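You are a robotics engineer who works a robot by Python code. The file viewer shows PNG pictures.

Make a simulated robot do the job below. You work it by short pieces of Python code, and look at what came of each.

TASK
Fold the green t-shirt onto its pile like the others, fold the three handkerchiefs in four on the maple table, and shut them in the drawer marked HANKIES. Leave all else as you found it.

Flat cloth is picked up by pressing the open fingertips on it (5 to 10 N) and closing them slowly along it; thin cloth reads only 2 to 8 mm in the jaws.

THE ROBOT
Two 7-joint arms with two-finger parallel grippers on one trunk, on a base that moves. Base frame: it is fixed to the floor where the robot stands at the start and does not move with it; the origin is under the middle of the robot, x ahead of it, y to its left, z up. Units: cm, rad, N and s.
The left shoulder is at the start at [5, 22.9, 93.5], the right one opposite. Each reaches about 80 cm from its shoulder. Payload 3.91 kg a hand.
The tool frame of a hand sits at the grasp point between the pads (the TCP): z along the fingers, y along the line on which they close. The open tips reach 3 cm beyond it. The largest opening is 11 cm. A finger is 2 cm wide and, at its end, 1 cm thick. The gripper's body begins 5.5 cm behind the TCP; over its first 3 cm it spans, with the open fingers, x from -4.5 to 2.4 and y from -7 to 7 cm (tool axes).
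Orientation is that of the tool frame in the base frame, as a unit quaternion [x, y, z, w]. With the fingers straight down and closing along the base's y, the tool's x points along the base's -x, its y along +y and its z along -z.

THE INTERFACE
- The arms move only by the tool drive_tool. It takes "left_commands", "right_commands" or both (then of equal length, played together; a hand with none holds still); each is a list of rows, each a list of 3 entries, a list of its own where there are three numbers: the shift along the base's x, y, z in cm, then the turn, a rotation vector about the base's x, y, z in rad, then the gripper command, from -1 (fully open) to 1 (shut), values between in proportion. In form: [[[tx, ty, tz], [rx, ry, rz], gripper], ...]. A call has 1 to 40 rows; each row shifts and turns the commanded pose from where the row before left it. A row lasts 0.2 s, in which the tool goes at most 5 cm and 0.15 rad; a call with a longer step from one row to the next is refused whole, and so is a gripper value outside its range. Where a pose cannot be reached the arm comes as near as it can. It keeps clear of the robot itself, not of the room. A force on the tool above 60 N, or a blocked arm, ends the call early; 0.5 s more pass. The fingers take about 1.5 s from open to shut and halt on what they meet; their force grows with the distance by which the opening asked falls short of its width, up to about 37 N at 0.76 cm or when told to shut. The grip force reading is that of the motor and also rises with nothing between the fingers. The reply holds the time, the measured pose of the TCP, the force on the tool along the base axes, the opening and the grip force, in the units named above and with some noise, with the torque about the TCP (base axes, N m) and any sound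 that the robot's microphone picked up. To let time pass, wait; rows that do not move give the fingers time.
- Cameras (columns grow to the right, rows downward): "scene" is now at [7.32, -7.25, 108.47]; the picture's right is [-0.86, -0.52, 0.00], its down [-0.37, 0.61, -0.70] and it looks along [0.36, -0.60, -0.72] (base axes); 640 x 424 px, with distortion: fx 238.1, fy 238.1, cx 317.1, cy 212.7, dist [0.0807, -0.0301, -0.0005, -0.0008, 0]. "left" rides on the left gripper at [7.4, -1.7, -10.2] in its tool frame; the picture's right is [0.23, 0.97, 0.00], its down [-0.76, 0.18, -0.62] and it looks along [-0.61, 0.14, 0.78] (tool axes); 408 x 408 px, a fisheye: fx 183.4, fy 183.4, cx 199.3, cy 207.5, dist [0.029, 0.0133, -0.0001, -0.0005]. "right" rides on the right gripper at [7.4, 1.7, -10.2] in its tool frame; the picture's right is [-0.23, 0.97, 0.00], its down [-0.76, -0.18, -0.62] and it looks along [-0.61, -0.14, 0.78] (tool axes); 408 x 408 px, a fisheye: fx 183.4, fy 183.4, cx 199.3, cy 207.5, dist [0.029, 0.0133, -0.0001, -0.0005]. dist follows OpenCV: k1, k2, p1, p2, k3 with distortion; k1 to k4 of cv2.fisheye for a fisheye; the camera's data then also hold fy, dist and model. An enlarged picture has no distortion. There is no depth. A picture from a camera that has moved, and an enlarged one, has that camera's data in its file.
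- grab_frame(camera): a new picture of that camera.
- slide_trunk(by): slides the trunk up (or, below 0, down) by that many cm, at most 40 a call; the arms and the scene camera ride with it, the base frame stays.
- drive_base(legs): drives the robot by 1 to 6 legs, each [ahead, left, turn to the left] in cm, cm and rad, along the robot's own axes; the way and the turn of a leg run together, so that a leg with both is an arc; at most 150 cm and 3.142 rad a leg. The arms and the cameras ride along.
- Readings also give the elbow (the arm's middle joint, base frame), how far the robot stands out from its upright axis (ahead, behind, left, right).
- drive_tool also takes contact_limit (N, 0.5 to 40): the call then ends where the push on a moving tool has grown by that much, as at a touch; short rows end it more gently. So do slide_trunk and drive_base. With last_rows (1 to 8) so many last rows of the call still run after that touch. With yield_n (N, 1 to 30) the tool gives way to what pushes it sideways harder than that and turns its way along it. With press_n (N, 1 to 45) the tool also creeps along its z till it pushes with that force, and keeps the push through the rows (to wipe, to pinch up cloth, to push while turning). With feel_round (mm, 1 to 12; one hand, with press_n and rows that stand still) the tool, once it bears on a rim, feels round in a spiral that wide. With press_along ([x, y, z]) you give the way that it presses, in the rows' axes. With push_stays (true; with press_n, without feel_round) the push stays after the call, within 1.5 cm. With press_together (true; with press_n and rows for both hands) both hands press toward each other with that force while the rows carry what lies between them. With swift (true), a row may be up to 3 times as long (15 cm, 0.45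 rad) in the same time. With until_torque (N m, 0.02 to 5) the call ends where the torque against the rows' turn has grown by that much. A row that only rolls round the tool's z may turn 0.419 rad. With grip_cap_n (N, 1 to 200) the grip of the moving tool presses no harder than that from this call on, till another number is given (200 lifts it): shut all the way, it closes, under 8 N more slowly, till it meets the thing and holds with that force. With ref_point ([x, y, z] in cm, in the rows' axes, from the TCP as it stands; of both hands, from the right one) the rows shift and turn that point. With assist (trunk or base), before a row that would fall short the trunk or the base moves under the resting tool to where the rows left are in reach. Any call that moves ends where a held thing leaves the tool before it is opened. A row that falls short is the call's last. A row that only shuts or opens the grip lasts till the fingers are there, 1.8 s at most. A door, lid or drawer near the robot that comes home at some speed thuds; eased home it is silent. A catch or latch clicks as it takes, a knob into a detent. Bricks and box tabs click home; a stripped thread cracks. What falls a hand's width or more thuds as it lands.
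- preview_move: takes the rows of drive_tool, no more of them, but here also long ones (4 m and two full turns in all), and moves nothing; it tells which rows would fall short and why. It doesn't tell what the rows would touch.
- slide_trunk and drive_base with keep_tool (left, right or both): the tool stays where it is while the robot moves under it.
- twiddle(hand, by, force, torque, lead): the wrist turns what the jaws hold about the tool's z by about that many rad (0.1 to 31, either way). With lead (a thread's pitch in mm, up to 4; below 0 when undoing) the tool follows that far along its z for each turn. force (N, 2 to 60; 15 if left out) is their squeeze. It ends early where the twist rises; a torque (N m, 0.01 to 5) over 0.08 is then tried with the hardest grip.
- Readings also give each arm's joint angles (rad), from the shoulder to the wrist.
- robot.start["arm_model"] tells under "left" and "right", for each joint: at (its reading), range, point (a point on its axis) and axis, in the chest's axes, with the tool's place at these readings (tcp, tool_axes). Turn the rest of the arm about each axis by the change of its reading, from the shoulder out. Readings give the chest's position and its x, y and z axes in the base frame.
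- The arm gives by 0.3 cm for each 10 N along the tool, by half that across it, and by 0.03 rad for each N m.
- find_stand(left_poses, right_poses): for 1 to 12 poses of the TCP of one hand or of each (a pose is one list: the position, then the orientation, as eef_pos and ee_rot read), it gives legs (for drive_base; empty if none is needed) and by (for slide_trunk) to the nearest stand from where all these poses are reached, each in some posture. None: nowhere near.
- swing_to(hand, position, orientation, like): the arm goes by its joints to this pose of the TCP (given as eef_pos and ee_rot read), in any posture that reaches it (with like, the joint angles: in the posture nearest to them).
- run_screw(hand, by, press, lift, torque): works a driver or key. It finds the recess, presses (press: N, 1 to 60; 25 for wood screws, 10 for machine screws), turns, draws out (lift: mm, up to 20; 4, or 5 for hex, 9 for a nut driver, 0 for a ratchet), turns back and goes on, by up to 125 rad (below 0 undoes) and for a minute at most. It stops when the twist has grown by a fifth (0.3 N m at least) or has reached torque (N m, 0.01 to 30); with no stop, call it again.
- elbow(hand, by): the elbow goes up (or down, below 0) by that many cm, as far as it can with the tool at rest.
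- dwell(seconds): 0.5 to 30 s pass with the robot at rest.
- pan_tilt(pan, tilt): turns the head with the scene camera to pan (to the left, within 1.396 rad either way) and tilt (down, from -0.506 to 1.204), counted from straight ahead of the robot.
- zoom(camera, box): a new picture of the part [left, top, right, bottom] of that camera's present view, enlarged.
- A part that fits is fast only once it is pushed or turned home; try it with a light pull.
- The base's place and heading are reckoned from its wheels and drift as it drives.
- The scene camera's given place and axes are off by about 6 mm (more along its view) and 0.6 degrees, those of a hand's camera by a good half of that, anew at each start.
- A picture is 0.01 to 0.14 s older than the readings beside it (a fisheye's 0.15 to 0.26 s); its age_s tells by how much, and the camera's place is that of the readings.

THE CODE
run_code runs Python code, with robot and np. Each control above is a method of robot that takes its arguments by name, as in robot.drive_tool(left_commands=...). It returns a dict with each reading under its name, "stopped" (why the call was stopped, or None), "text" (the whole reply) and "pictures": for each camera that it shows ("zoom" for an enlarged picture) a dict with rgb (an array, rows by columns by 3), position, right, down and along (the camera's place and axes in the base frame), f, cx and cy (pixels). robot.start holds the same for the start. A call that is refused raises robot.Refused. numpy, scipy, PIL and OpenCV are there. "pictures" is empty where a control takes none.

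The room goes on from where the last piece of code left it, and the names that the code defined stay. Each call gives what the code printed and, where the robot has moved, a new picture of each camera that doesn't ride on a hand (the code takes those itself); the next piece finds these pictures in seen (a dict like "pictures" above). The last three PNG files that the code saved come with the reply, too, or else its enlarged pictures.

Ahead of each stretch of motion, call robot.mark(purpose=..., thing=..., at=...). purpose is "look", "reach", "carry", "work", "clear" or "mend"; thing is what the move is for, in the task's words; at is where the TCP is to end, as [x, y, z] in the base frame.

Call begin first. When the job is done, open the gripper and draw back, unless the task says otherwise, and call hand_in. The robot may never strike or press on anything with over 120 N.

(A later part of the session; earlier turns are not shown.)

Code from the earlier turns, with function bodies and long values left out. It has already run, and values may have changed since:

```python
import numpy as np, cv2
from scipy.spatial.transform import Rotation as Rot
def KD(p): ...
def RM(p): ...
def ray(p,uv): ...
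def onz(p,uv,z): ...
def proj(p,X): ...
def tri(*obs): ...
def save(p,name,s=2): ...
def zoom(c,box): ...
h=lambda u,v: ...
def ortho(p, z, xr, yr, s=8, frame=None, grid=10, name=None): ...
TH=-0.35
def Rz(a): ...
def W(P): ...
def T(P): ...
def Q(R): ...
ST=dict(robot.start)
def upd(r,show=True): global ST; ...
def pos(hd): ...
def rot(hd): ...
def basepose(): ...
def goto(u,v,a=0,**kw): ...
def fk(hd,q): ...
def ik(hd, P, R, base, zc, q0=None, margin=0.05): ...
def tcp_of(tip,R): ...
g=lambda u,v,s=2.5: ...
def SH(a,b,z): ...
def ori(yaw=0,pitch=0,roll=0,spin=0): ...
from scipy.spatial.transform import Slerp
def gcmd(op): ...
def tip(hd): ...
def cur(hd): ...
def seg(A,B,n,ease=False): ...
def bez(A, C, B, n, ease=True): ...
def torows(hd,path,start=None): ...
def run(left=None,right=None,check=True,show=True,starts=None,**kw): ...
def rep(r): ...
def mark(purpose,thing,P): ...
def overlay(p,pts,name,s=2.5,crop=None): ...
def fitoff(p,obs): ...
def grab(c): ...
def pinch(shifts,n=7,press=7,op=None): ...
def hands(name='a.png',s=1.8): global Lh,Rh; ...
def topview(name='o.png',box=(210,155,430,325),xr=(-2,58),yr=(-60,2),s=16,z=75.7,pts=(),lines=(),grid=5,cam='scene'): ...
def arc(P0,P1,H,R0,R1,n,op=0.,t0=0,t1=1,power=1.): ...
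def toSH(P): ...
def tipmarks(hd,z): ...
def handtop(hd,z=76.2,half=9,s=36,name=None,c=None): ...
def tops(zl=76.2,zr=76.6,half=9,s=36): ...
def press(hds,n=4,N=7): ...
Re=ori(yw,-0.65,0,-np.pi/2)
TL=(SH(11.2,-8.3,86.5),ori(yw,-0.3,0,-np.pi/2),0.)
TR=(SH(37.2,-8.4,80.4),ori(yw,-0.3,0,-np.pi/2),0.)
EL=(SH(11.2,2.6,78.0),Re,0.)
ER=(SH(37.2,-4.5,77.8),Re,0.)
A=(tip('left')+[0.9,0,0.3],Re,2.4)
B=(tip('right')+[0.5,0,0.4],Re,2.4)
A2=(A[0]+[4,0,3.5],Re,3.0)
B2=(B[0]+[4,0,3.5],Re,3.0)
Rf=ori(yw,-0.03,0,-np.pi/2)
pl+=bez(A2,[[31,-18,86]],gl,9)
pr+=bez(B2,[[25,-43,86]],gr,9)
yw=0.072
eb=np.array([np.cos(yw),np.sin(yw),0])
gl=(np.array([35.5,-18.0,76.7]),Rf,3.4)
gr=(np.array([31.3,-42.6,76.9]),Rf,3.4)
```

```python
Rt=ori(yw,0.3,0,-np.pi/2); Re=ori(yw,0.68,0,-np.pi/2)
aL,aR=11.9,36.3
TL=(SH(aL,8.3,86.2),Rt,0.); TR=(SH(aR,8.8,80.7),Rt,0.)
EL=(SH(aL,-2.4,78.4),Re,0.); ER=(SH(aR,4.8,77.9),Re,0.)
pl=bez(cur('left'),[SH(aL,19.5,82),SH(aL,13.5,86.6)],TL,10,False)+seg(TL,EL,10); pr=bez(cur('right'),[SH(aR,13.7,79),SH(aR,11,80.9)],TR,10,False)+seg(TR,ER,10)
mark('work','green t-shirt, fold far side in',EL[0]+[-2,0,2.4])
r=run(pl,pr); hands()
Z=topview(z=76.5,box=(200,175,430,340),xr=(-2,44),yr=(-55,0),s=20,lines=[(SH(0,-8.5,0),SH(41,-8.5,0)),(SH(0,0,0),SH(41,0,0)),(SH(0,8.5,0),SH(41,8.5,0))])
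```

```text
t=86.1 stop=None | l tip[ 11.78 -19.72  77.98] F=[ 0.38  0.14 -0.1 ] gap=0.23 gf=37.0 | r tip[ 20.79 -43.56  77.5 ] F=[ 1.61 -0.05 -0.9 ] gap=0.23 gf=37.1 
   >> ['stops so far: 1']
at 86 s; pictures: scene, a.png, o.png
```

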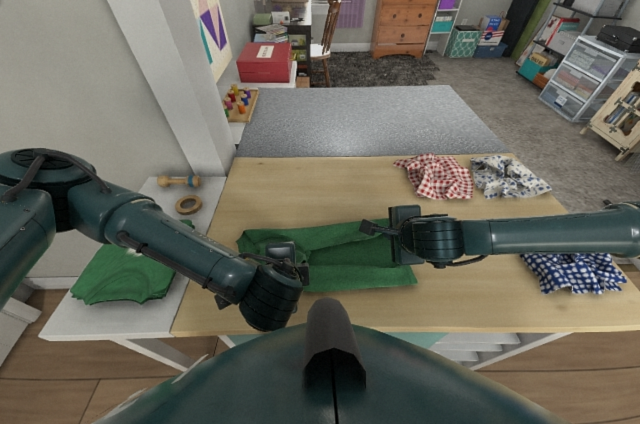

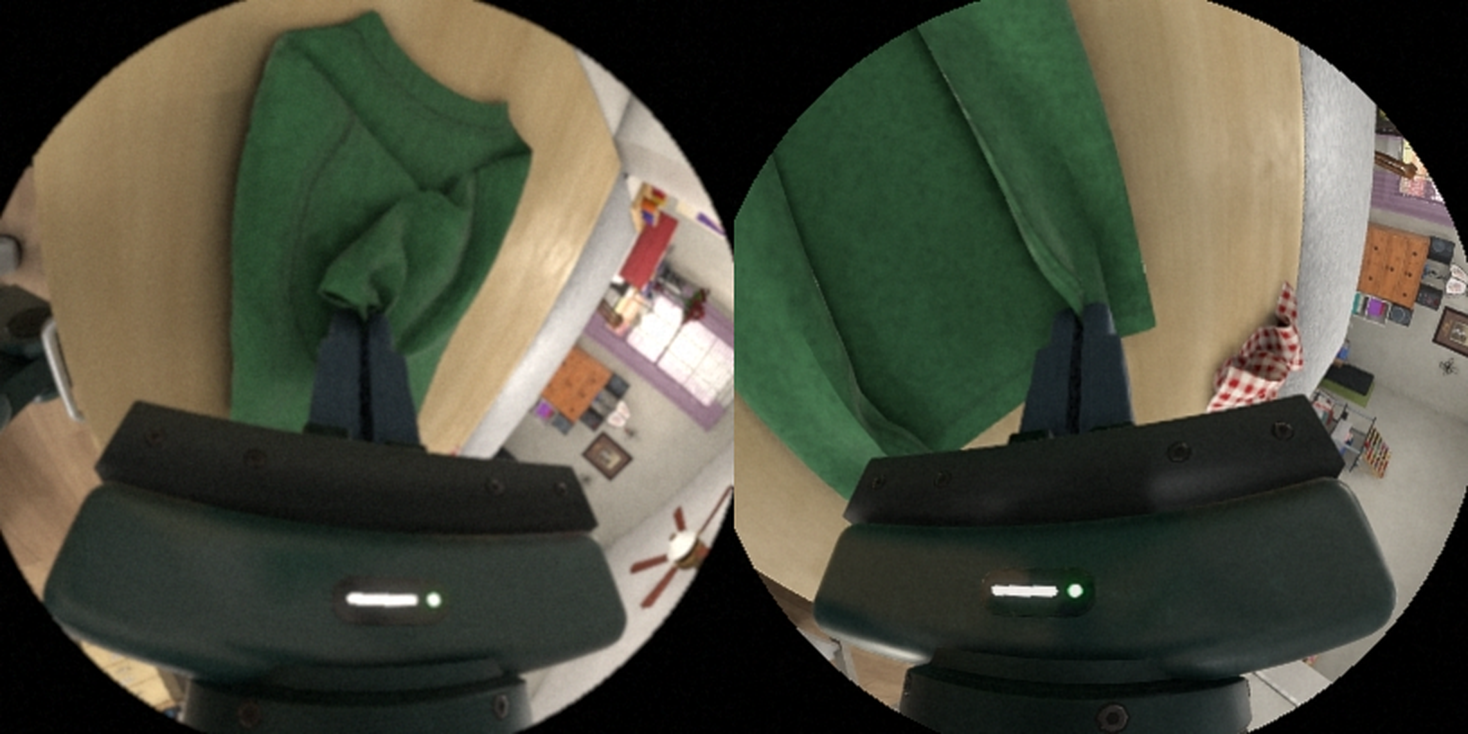

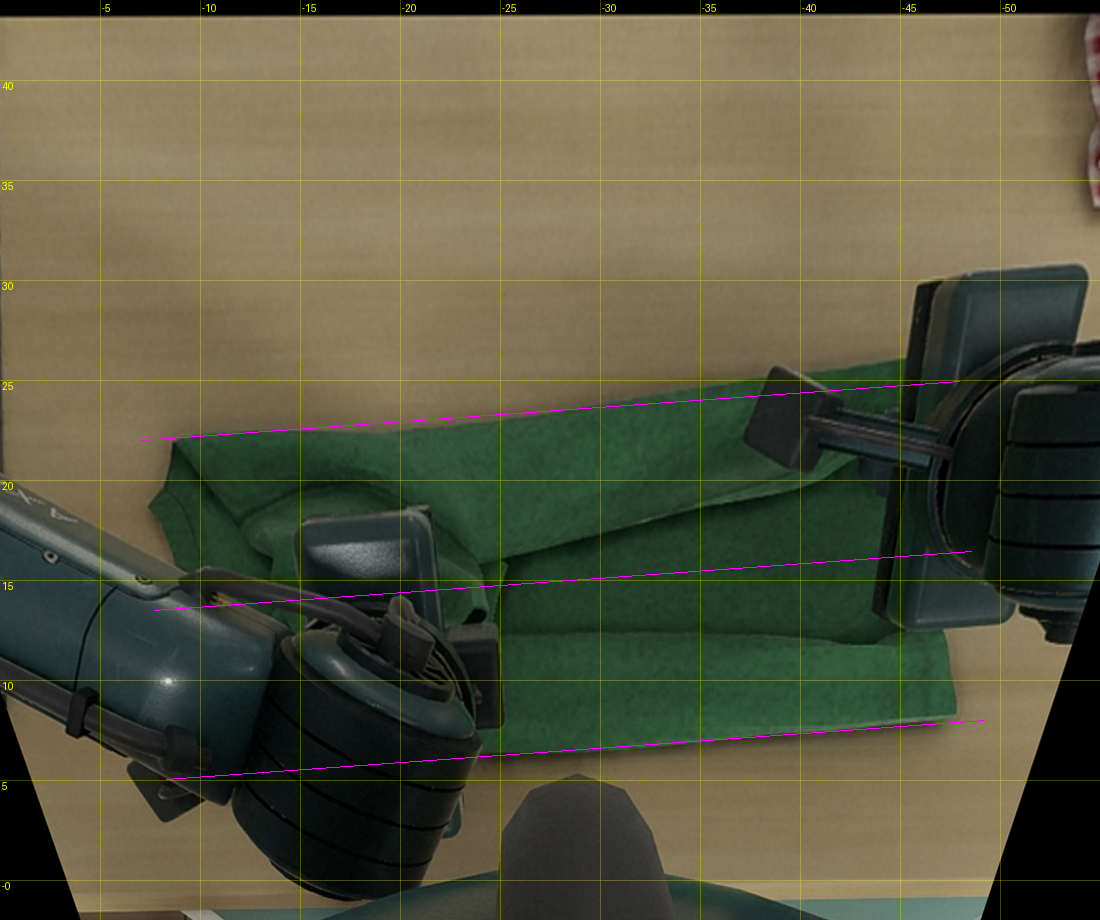

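```python
EL=(SH(13.2,-4.0,78.3),Re,0.); ER=(SH(36.8,2.9,77.8),Re,0.)
mark('work','green t-shirt, fold far side in',EL[0]+[-2,0,2.4])
r=run(seg(cur('left'),EL,4),seg(cur('right'),ER,4)); hands()
Z=topview(z=76.5,box=(200,175,430,340),xr=(-2,44),yr=(-55,0),s=20,lines=[(SH(0,-8.5,0),SH(41,-8.5,0)),(SH(0,0,0),SH(41,0,0)),(SH(0,8.5,0),SH(41,8.5,0))])
```

```text
t=87.3 stop=None | l tip[ 10.52 -21.12  78.3 ] F=[ 0.54 -0.02 -0.1 ] gap=0.23 gf=37.1 | r tip[ 18.99 -44.19  77.76] F=[ 1.47  0.64 -1.  ] gap=0.23 gf=37.0 
   >> ['stops so far: 1']
at 87 s; pictures: scene, a.png, o.png
```

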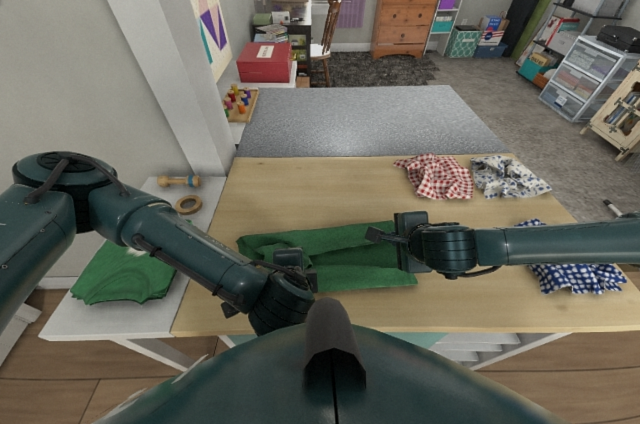

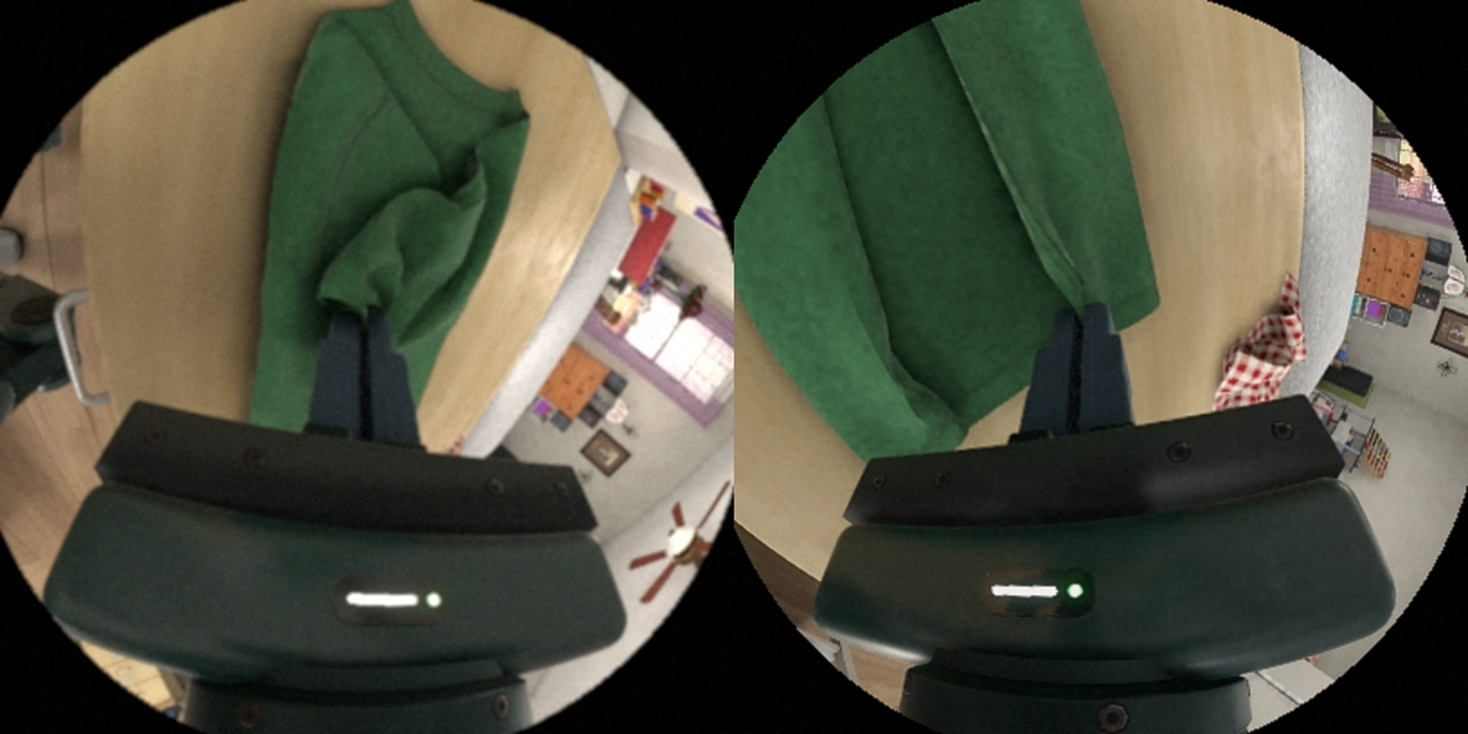

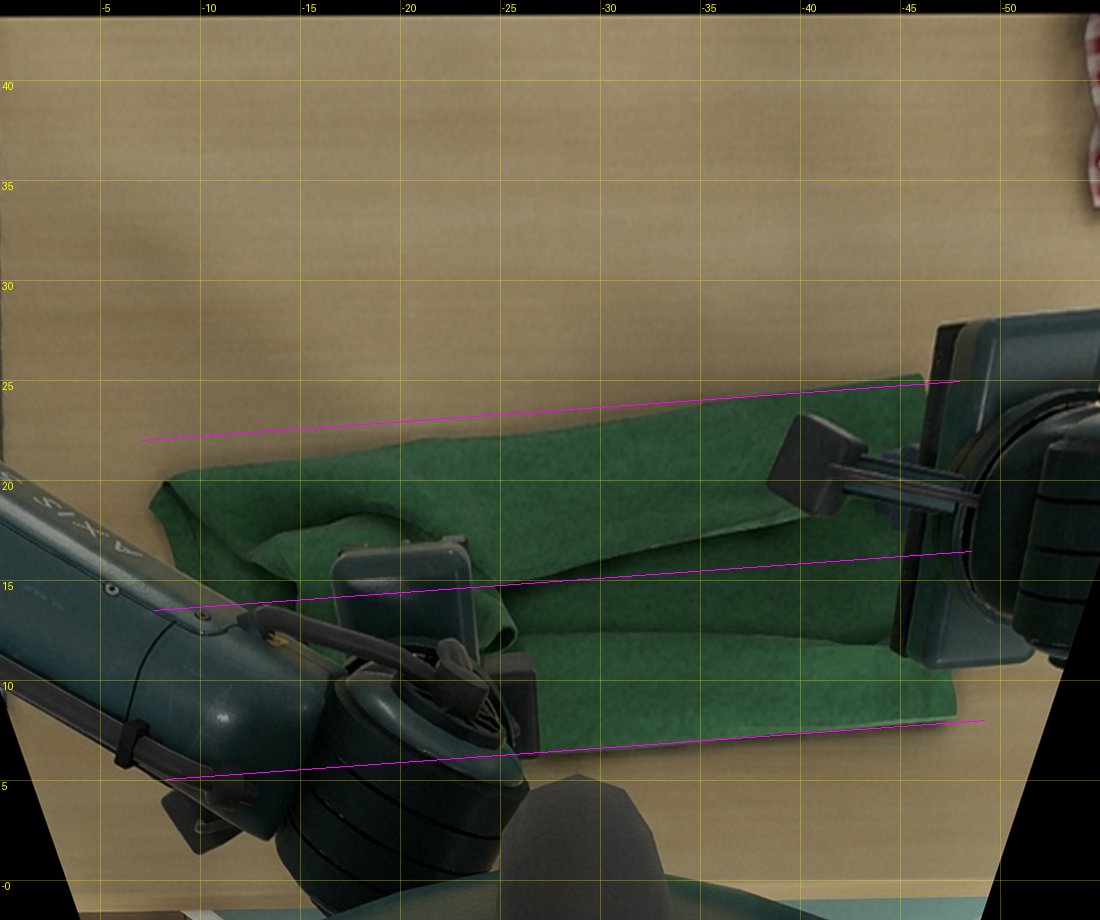

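```python
R0_=ori(yw,0.15,0,-np.pi/2)
OL=(SH(12.0,17.6,83.6),R0_,0.); OR=(SH(36.6,12.3,79.5),R0_,0.)
pl=bez(cur('left'),[SH(12.5,2,86),SH(12,11,88.5)],OL,13); pr=bez(cur('right'),[SH(36.8,5,81),SH(36.6,9.5,82)],OR,13)
mark('mend','green t-shirt, draw out the far shoulder',OL[0]+[0,0,3])
r=run(pl,pr); hands()
Z=topview(z=76.3,box=(200,160,430,325),xr=(-2,44),yr=(-55,0),s=20,lines=[(SH(0,-8.5,0),SH(41,-8.5,0)),(SH(0,0,0),SH(41,0,0)),(SH(0,8.5,0),SH(41,8.5,0))])
save(zoom('scene',[240,170,330,240]),'b.png')
```

```text
t=90.5 stop=None | l tip[ 31.89 -18.47  83.56] F=[ 0.13 -0.06 -0.2 ] gap=0.23 gf=37.1 | r tip[ 28.44 -43.28  79.57] F=[ 0.12  0.26 -0.6 ] gap=0.23 gf=36.9 
   >> ['stops so far: 1']
at 90 s; pictures: scene, a.png, o.png, b.png
```

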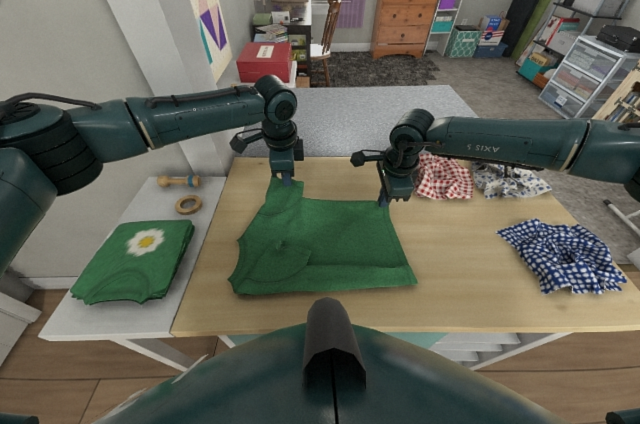

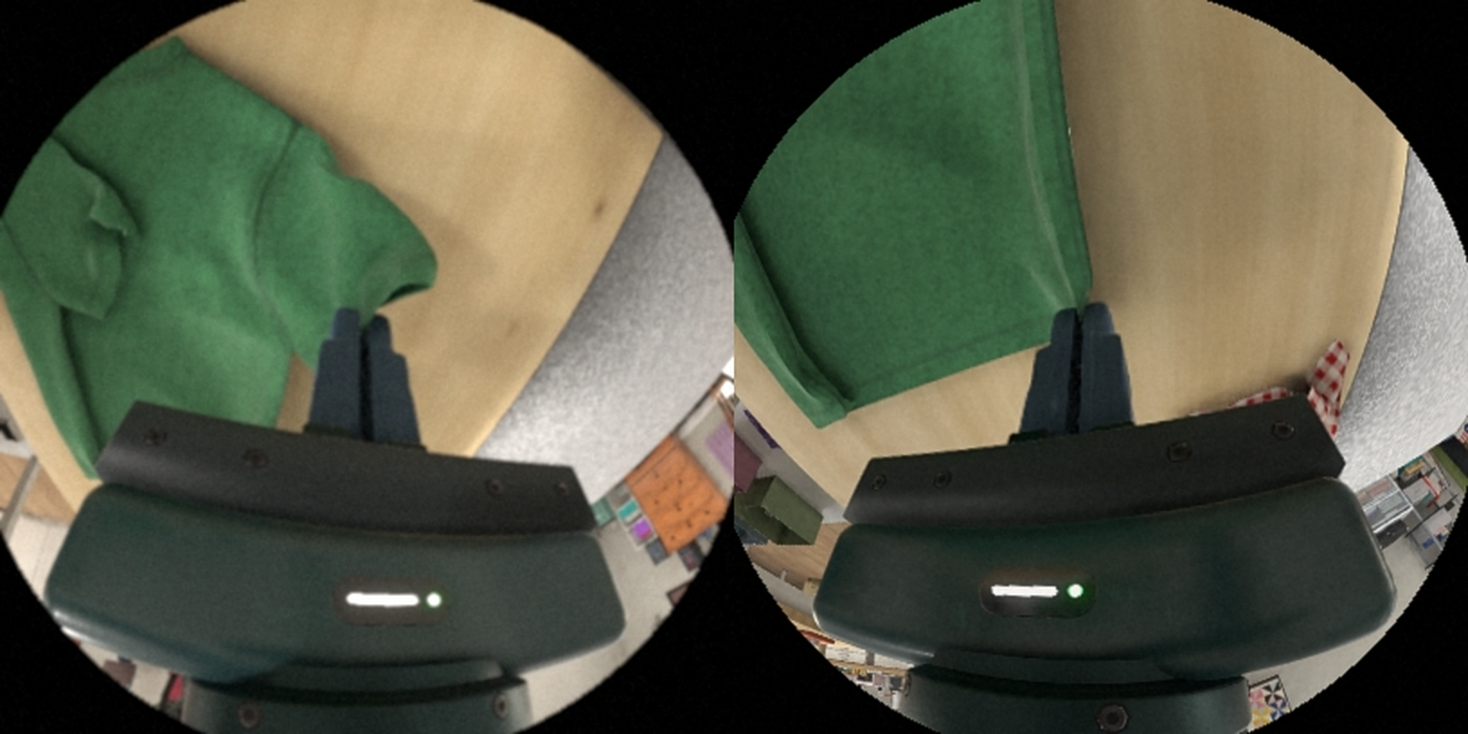

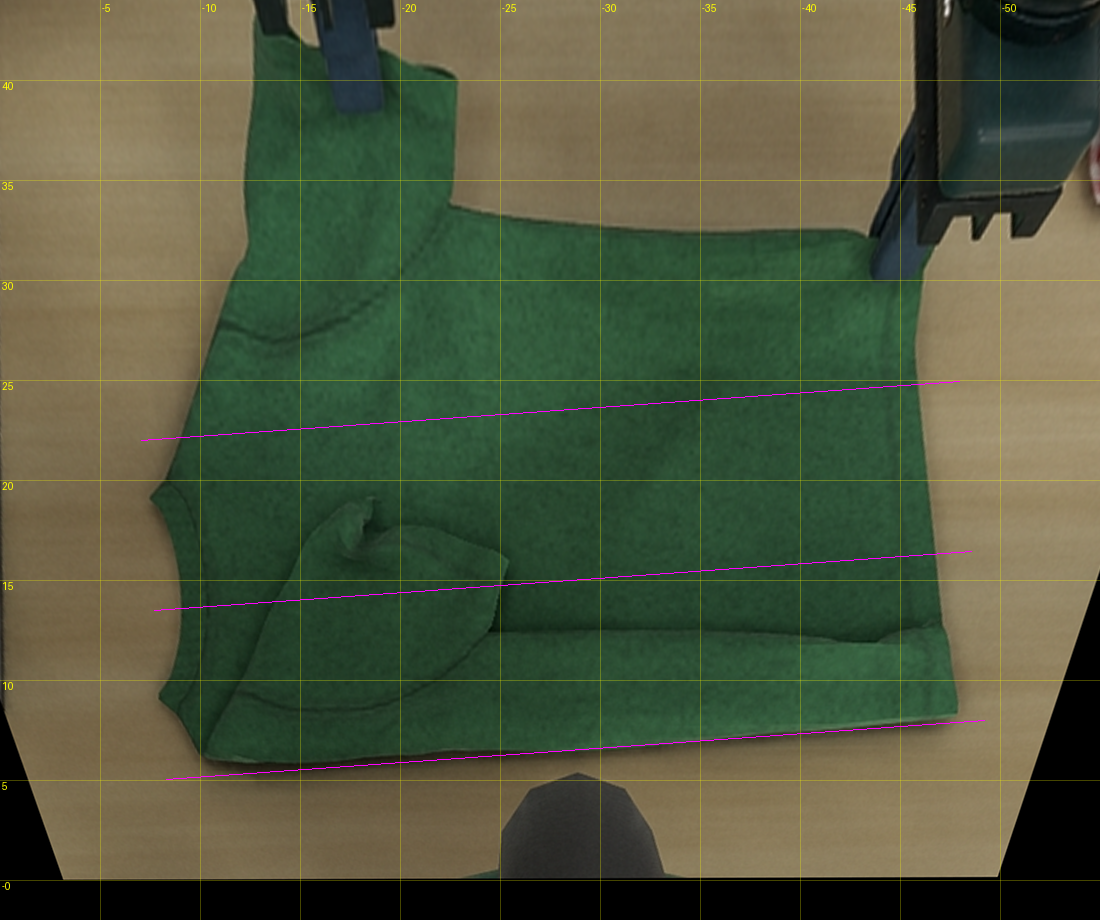

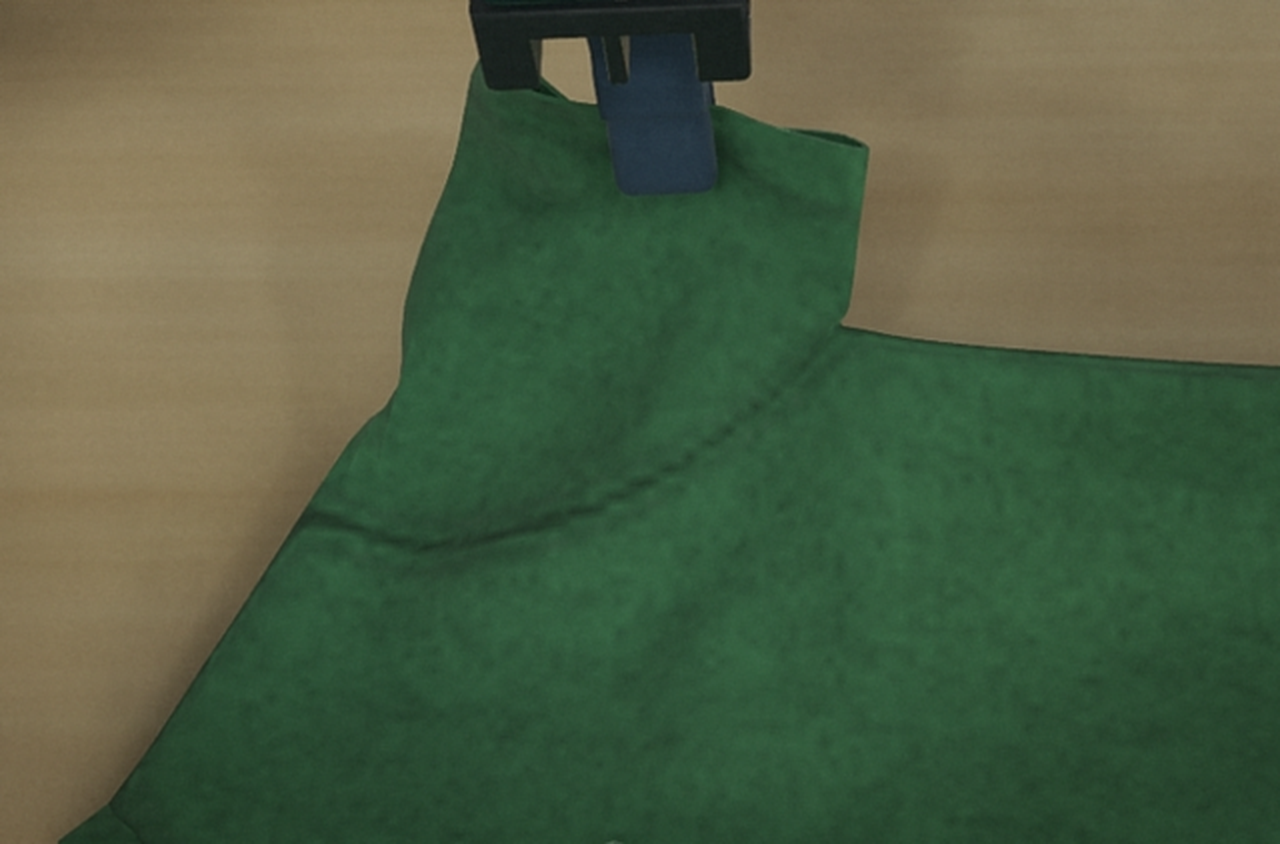

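```python
c0=np.array([14.2,-7.7,76]); yw=0.058; ea=np.array([np.sin(yw),-np.cos(yw),0]); eb=np.array([np.cos(yw),np.sin(yw),0])
ReL=ori(yw,0.62,0.35,-np.pi/2); Re=ori(yw,0.68,0.1,-np.pi/2)
TL=(SH(13.0,8.3,86.0),ori(yw,0.35,0.35,-np.pi/2),0.); TR=(SH(36.9,8.6,81.6),ori(yw,0.35,0.1,-np.pi/2),0.)
EL=(SH(13.0,-2.2,78.5),ReL,0.); ER=(SH(36.9,2.9,77.9),Re,0.)
pl=bez(cur('left'),[SH(12.8,12.5,86.2)],TL,7,False)+seg(TL,EL,10); pr=bez(cur('right'),[SH(36.8,10.5,81.6)],TR,7,False)+seg(TR,ER,10)
mark('work','green t-shirt, fold far side in',EL[0]+[-2,0,2.4])
r=run(pl,pr); hands()
Z=topview(z=76.5,box=(200,175,430,340),xr=(-2,44),yr=(-55,0),s=20,lines=[(SH(0,-8.5,0),SH(41,-8.5,0)),(SH(0,0,0),SH(41,0,0)),(SH(0,8.5,0),SH(41,8.5,0))])
```

```text
t=94.4 stop=None | l tip[ 12.78 -20.78  78.47] F=[ 0.29 -0.21  0.  ] gap=0.23 gf=37.2 | r tip[ 19.18 -44.38  77.85] F=[ 1.5   0.55 -0.7 ] gap=0.23 gf=36.7 
   >> ['stops so far: 1']
at 95 s; pictures: scene, a.png, o.png
```

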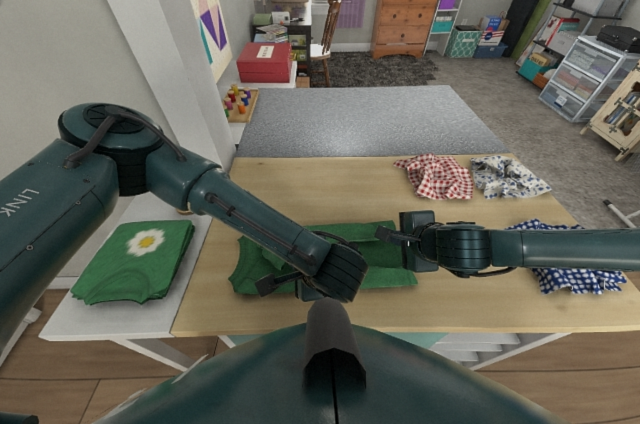

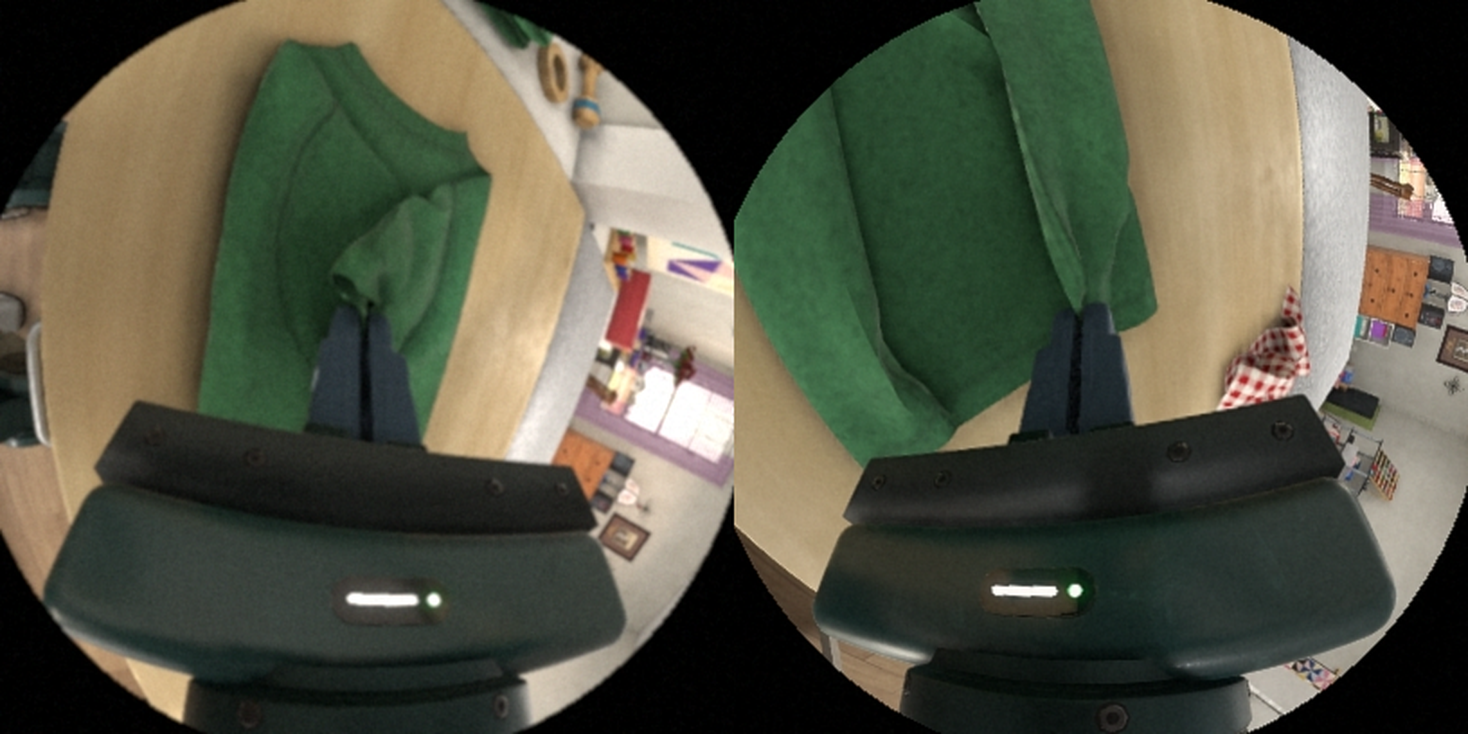

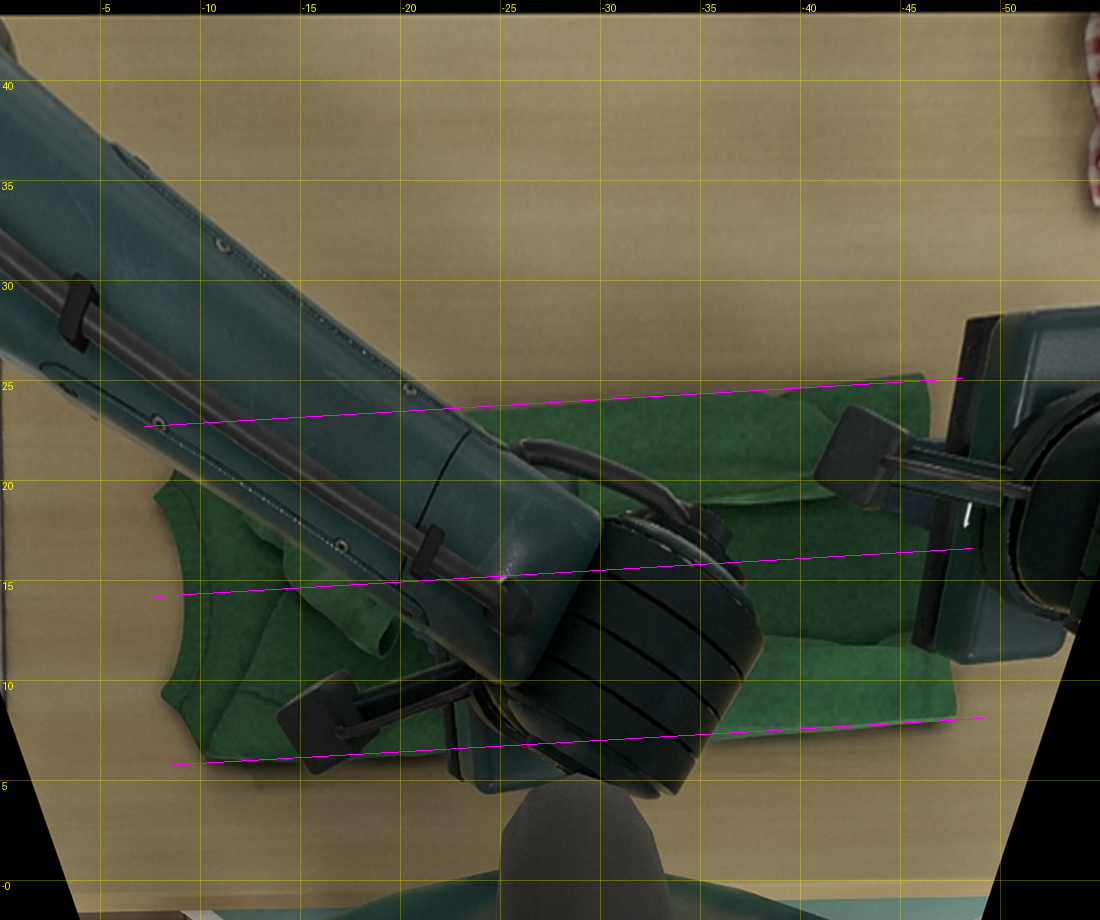

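```python
mark('clear','green t-shirt, far side',tip('left')+[-4,0,10])
A=(tip('left')+[-1.1,0,0.3],ReL,2.4); B=(tip('right')+[-0.5,0,0.4],Re,2.4)
pl=seg(cur('left'),A,4); pr=seg(cur('right'),B,4)
A2=(A[0]+[-2.5,-1,4.0],ori(yw,0.45,0.3,-np.pi/2),3.0); B2=(B[0]+[-3,0,4.0],ori(yw,0.55,0.1,-np.pi/2),3.0)
pl+=seg(A,A2,3); pr+=seg(B,B2,3)
A3=(np.array([8,-33,90.]),ori(yw,0.15,0,-0.5),3.6); B3=(np.array([23,-52,89.]),ori(yw,0.1,0,-np.pi+0.5),3.6)
pl+=bez(A2,[A2[0]+[0,-2,6]],A3,10); pr+=bez(B2,[B2[0]+[0,-2,6]],B3,10)
r=run(pl,pr); hands()
Z=topview(z=76.5,box=(200,175,430,340),xr=(-2,44),yr=(-55,0),s=20,lines=[(SH(0,-8.5,0),SH(41,-8.5,0)),(SH(0,0,0),SH(41,0,0)),(SH(0,8.5,0),SH(41,8.5,0))])
```

```text
t=98.4 stop=None | l tip[  8.01 -32.99  90.  ] F=[0.12 0.26 0.  ] gap=3.43 gf=0.1 | r tip[ 23.07 -52.02  88.99] F=[-0.14  0.38 -0.7 ] gap=3.66 gf=0.1 
   >> ['stops so far: 1']
at 98 s; pictures: scene, a.png, o.png
```

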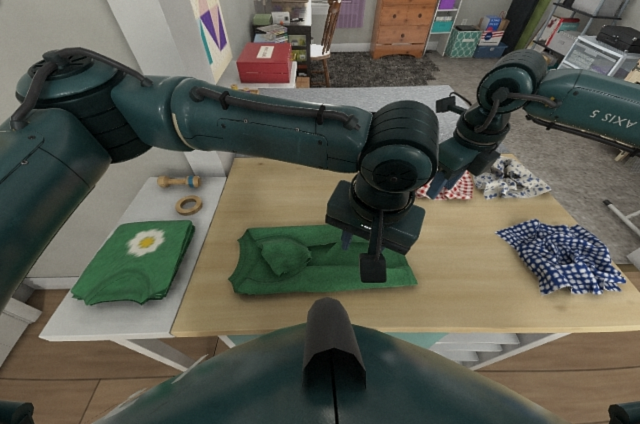

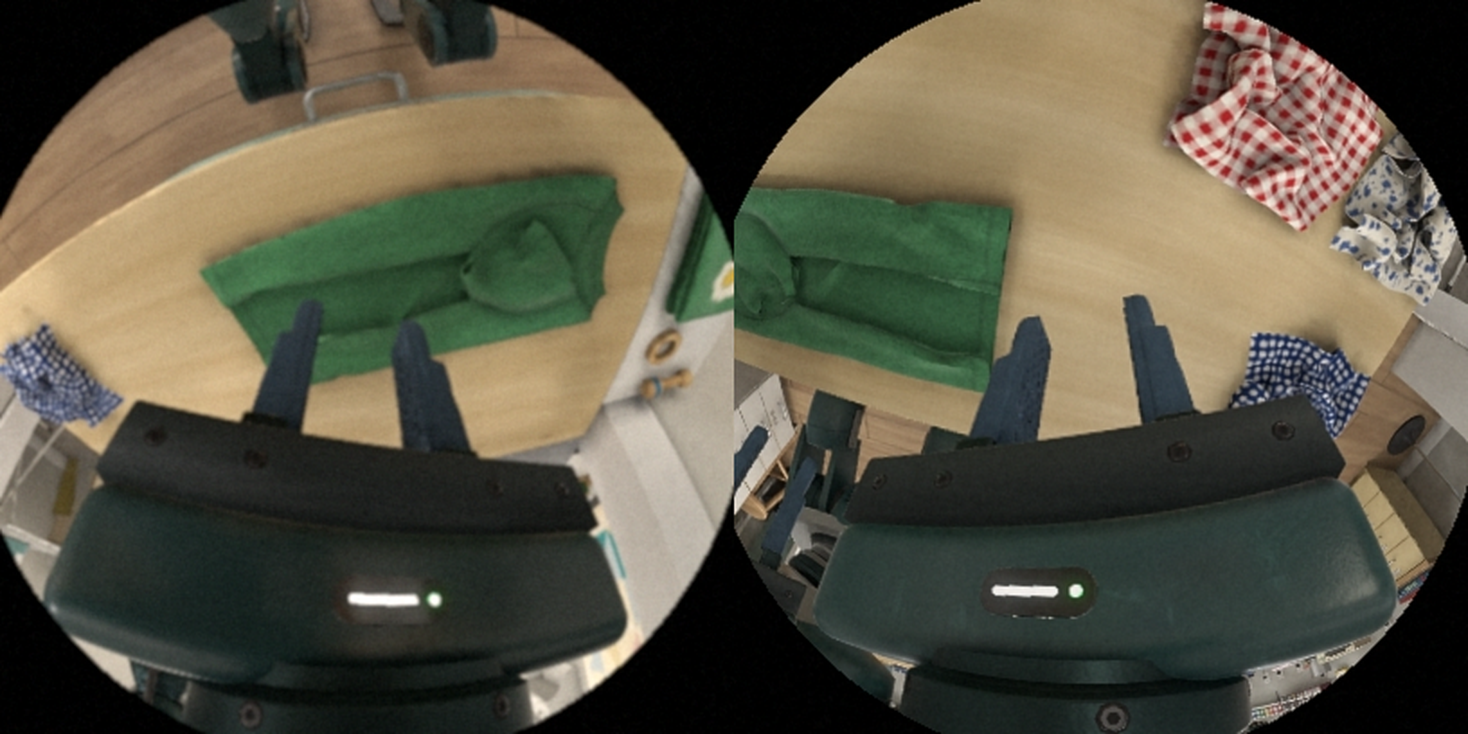

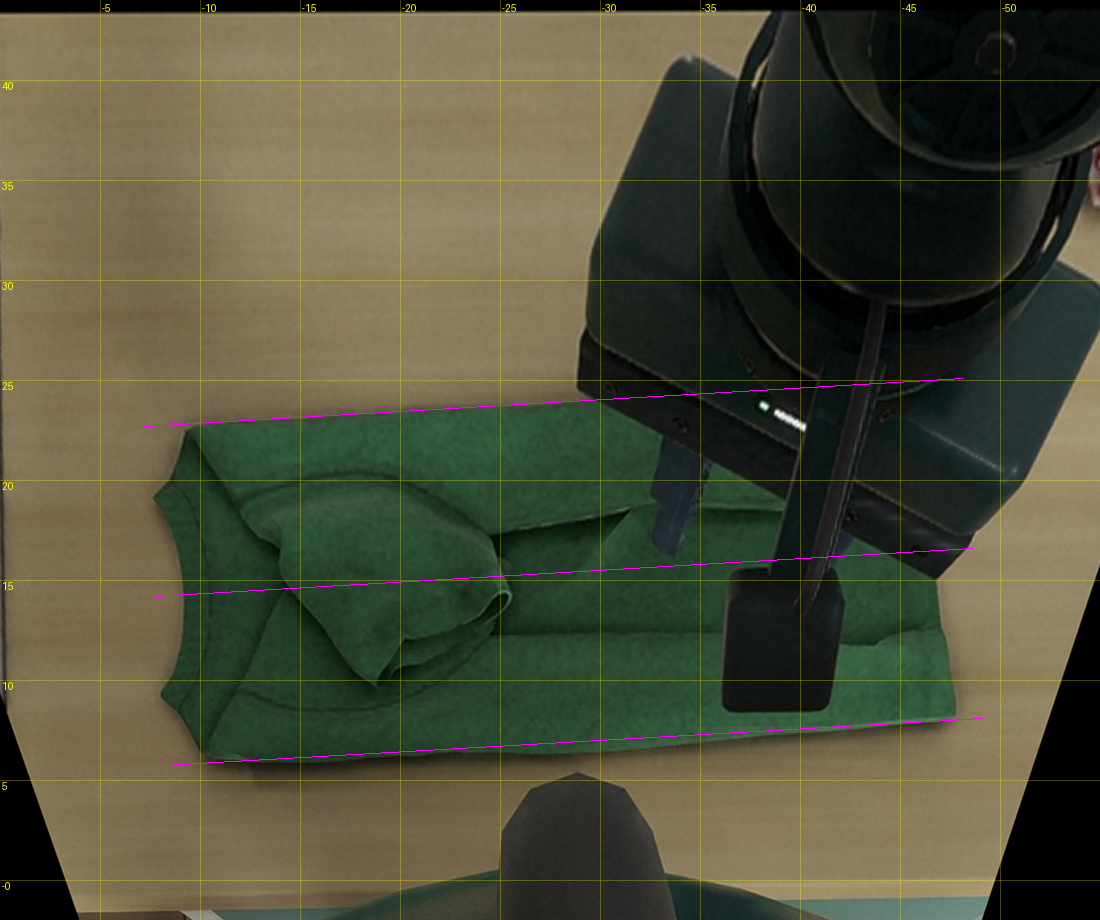

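```python
def chain(hd,steps,q0=None):
    q=np.array(ST[hd+'_joint angles'] if q0 is None else q0); prev=None
    for name,P,R,base,zc in steps:
        if prev is None: prev=(tip(hd),rot(hd),np.r_[basepose()[0],basepose()[1]],ST['chest position'][2])
        sl=Slerp([0,1],Rot.from_matrix([prev[1],R])); em=0
        for s in np.linspace(0,1,9)[1:]:
            Rs=sl(s).as_matrix(); Ps=np.array(prev[0])*(1-s)+np.array(P)*s; b=np.array(prev[2])*(1-s)+np.array(base)*s
            q,e=ik(hd,tcp_of(Ps,Rs),Rs,b,prev[3]*(1-s)+zc*s,q); em=max(em,e)
        el=fk(hd,q)[2][3]; el=T(W([base[0],base[1],zc])+Rz(TH+base[2])@el)
        print(f'{hd:5s} {name:8s} err {em:.1f}',q,'elbow',el); prev=(P,R,base,zc)
b1=(-25.2,-27.3,0); b2=(-25.5,-5,0)
chain('left',[('pick',[10.5,-46,76],ori(yw,.15,0,0),b1,109.3),('top',[9.5,-28,95],ori(yw,.15,-.1,0),b1,109.3),('top2',[9.5,-28,95],ori(yw,.15,-.1,0),b2,109.3),('end',[8.5,-11,78],ori(yw,.15,-.5,0),b2,109.3),('regrip',[8.5,-11,76],ori(yw,.15,0,0),b2,109.3),('lift',[8.5,-24,100],ori(yw,.15,0,0),b2,115),('pile',[22,17,100],ori(-np.pi/2,.15,0,0),b2,115),('lay',[6,17,81],ori(-np.pi/2,.15,.4,0),b2,115)])
chain('right',[('pick',[23,-45,76],ori(yw,-.15,0,-np.pi),b1,109.3),('top',[22,-27,95],ori(yw,-.15,-.1,-np.pi),b1,109.3),('top2',[22,-27,95],ori(yw,-.15,-.1,-np.pi),b2,109.3),('end',[21,-10,78],ori(yw,-.15,-.5,-np.pi),b2,109.3),('regrip',[21,-10,76],ori(yw,-.15,0,-np.pi),b2,109.3),('lift',[21,-23,100],ori(yw,-.15,0,-np.pi),b2,115),('pile',[22,4.5,100],ori(-np.pi/2,-.15,0,-np.pi),b2,115),('lay',[6,4.5,81],ori(-np.pi/2,-.15,.4,-np.pi),b2,115)])
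print(ST['right_joint angles'])
```

```text
left  pick     err 0.0 [ 1.38 -0.34 -1.77  1.28  1.28 -1.41  1.74] elbow [  7.72 -16.66 103.39]
left  top      err 0.0 [ 1.68  0.32 -1.42  2.06  1.58 -1.62  1.79] elbow [  9.61   3.62 112.81]
left  top2     err 0.9 [ 1.84 -0.35 -1.57  1.31  1.67 -1.44  1.72] elbow [  6.91   5.35 116.8 ]
left  end      err 0.0 [ 1.5   0.38 -1.94  2.1   0.96 -0.84  1.97] elbow [  8.86  27.66 106.49]
left  regrip   err 0.0 [ 1.59  0.   -1.96  1.82  1.34 -1.24  1.94] elbow [ 10.51  16.14 109.12]
left  lift     err 0.0 [ 1.84 -0.34 -1.58  1.37  1.7  -1.55  1.76] elbow [  7.06   5.81 122.68]
left  pile     err 0.0 [ 1.68  0.89 -1.51  1.71  1.76 -1.6  -0.74] elbow [  0.38  40.77 117.42]
left  lay      err 1.1 [ 1.13  1.29 -1.79  2.46  0.61 -1.05 -0.12] elbow [-11.15  47.12 110.12]
right pick     err 0.0 [ 1.39  0.6  -1.67  1.46 -1.59  1.46  0.8 ] elbow [  6.04 -66.07 104.3 ]
right top      err 0.0 [ 1.7   0.08 -1.53  1.2  -1.38  1.83  1.08] elbow [ 10.57 -50.75 113.53]
right top2     err 0.0 [ 1.71  0.69 -1.54  1.55 -1.43  1.87  0.81] elbow [  4.44 -46.09 112.79]
right end      err 0.0 [ 1.45 -0.03 -1.82  1.13 -1.67  1.81  1.08] elbow [ 10.16 -25.17 105.11]
right regrip   err 0.0 [ 1.36  0.3  -1.64  1.38 -1.61  1.49  1.02] elbow [  9.02 -35.2  102.95]
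right lift     err 0.0 [ 1.66  0.67 -1.48  1.59 -1.38  1.81  0.9 ] elbow [  5.01 -45.48 117.37]
right pile     err 0.0 [ 1.72  0.01 -1.55  1.24 -1.39  1.5   2.8 ] elbow [ 10.2  -26.36 119.5 ]
right lay      err 8.5 [ 2.19 -0.35 -2.49  1.86 -0.85  0.24  2.95] elbow [  3.8  -16.08 130.32]
[1.607, 0.946, -1.574, 1.806, -1.618, 1.517, 0.304]
at 98 s; pictures: none, as the robot has not moved
```

```python
yh=0.09
RL=ori(yh,.15,.09,0); RR=ori(yh,-.15,.09,-np.pi)
gl=(np.array([10.4,-46.2,79.]),RL,4.2); gr=(np.array([23.1,-45.6,79.]),RR,4.2)
mark('reach','green t-shirt, hem corners',gl[0]+[0,0,3])
pl=bez(cur('left'),[[10,-45,87]],gl,8); pr=bez(cur('right'),[[23.1,-46,86]],gr,8)
r=run(pl,pr); tops(76.5,76.7); hands()
```

```text
t=100.5 stop=None | l tip[ 10.37 -46.03  79.24] F=[ 0.29 -0.21 -0.1 ] gap=4.03 gf=0.0 | r tip[ 23.12 -45.59  79.03] F=[-0.08  0.5   0.5 ] gap=4.26 gf=0.0 
   >> ['stops so far: 1']
at 100 s; pictures: scene, o.png, a.png
```

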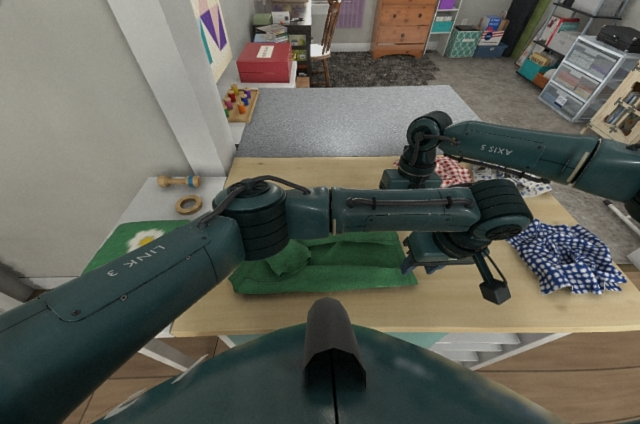

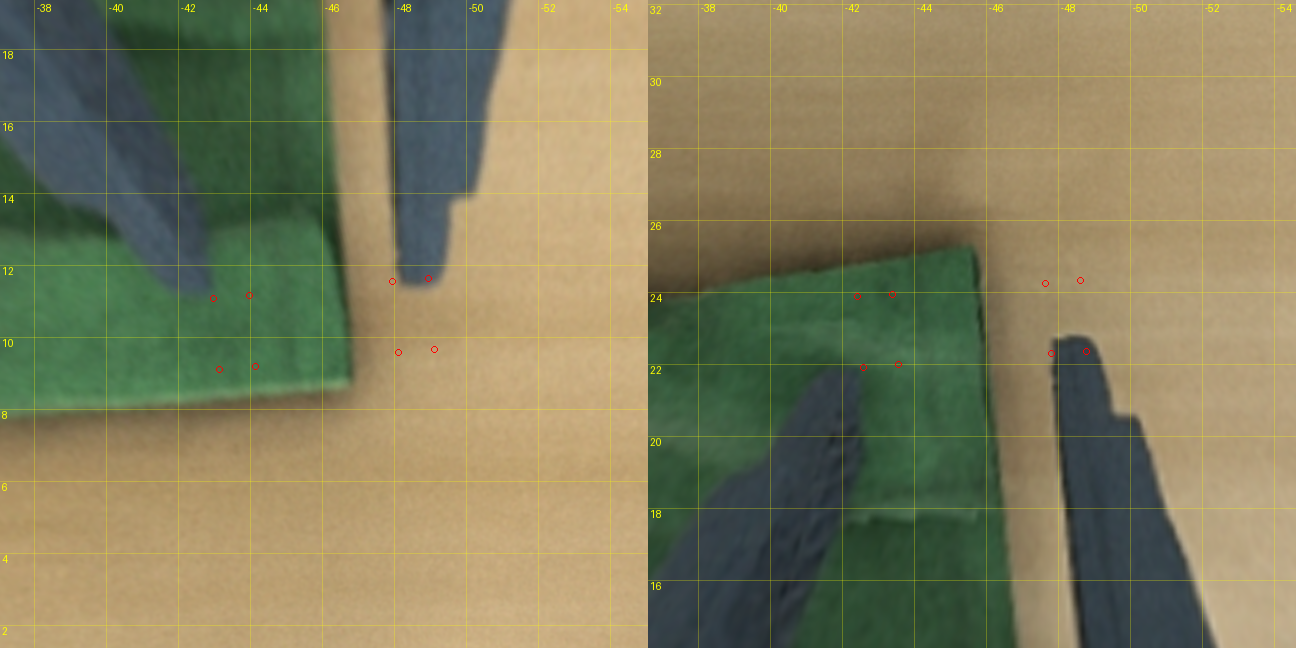

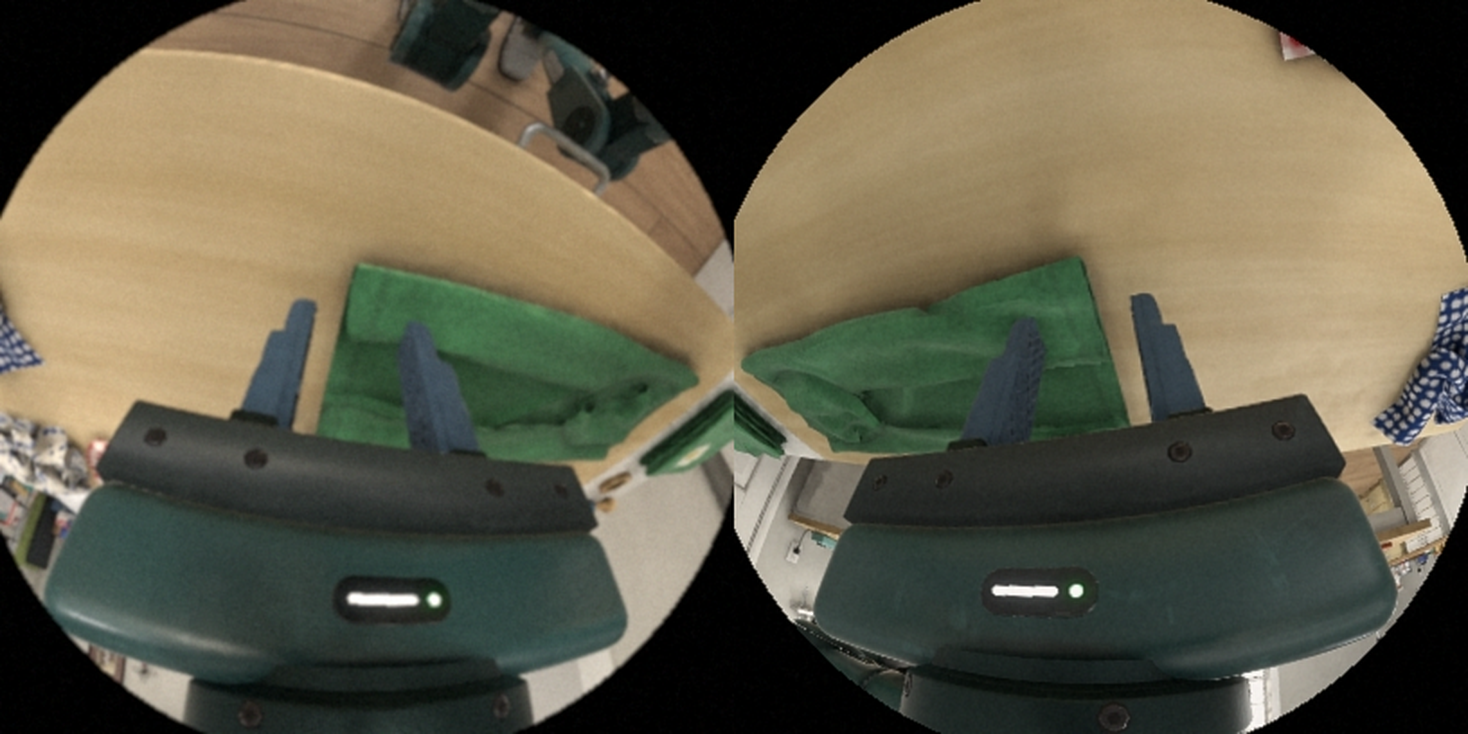

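```python
mark('work','green t-shirt, pinch hem corners',[10.8,-44.5,79])
gl=(np.array([10.8,-46.1,77.1]),RL,4.2); gr=(np.array([22.9,-45.5,77.2]),RR,4.2)
r=run(seg(cur('left'),gl,3),seg(cur('right'),gr,3))
r=press(['left','right'],5)
dv=np.array([-np.sin(yh),np.cos(yh),0])
r=pinch({'left':1.8*dv,'right':1.8*dv},n=7); hands()
print(toSH(tip('left')),toSH(tip('right')),ST['left_joint angles'])
```

```text
PREVIEW left hand would fall short: row 3 (row 3: joint 2 at its end (1 is at the shoulder); short by 0.7 cm and 0.0 rad; the last pose is in reach with the trunk moved by -10.0 cm; with assist the robot looks for a place from which the rows are in reach)
Traceback (most recent call last):
  File "code47", line 4, in <module>
    r=run(seg(cur('left'),gl,3),seg(cur('right'),gr,3))
  File "code13", line 42, in run
    if check!='warn': raise Exception('not in reach')
                      ^^^^^^^^^^^^^^^^^^^^^^^^^^^^^^^
Exception: not in reach
at 100 s; pictures: scene
```

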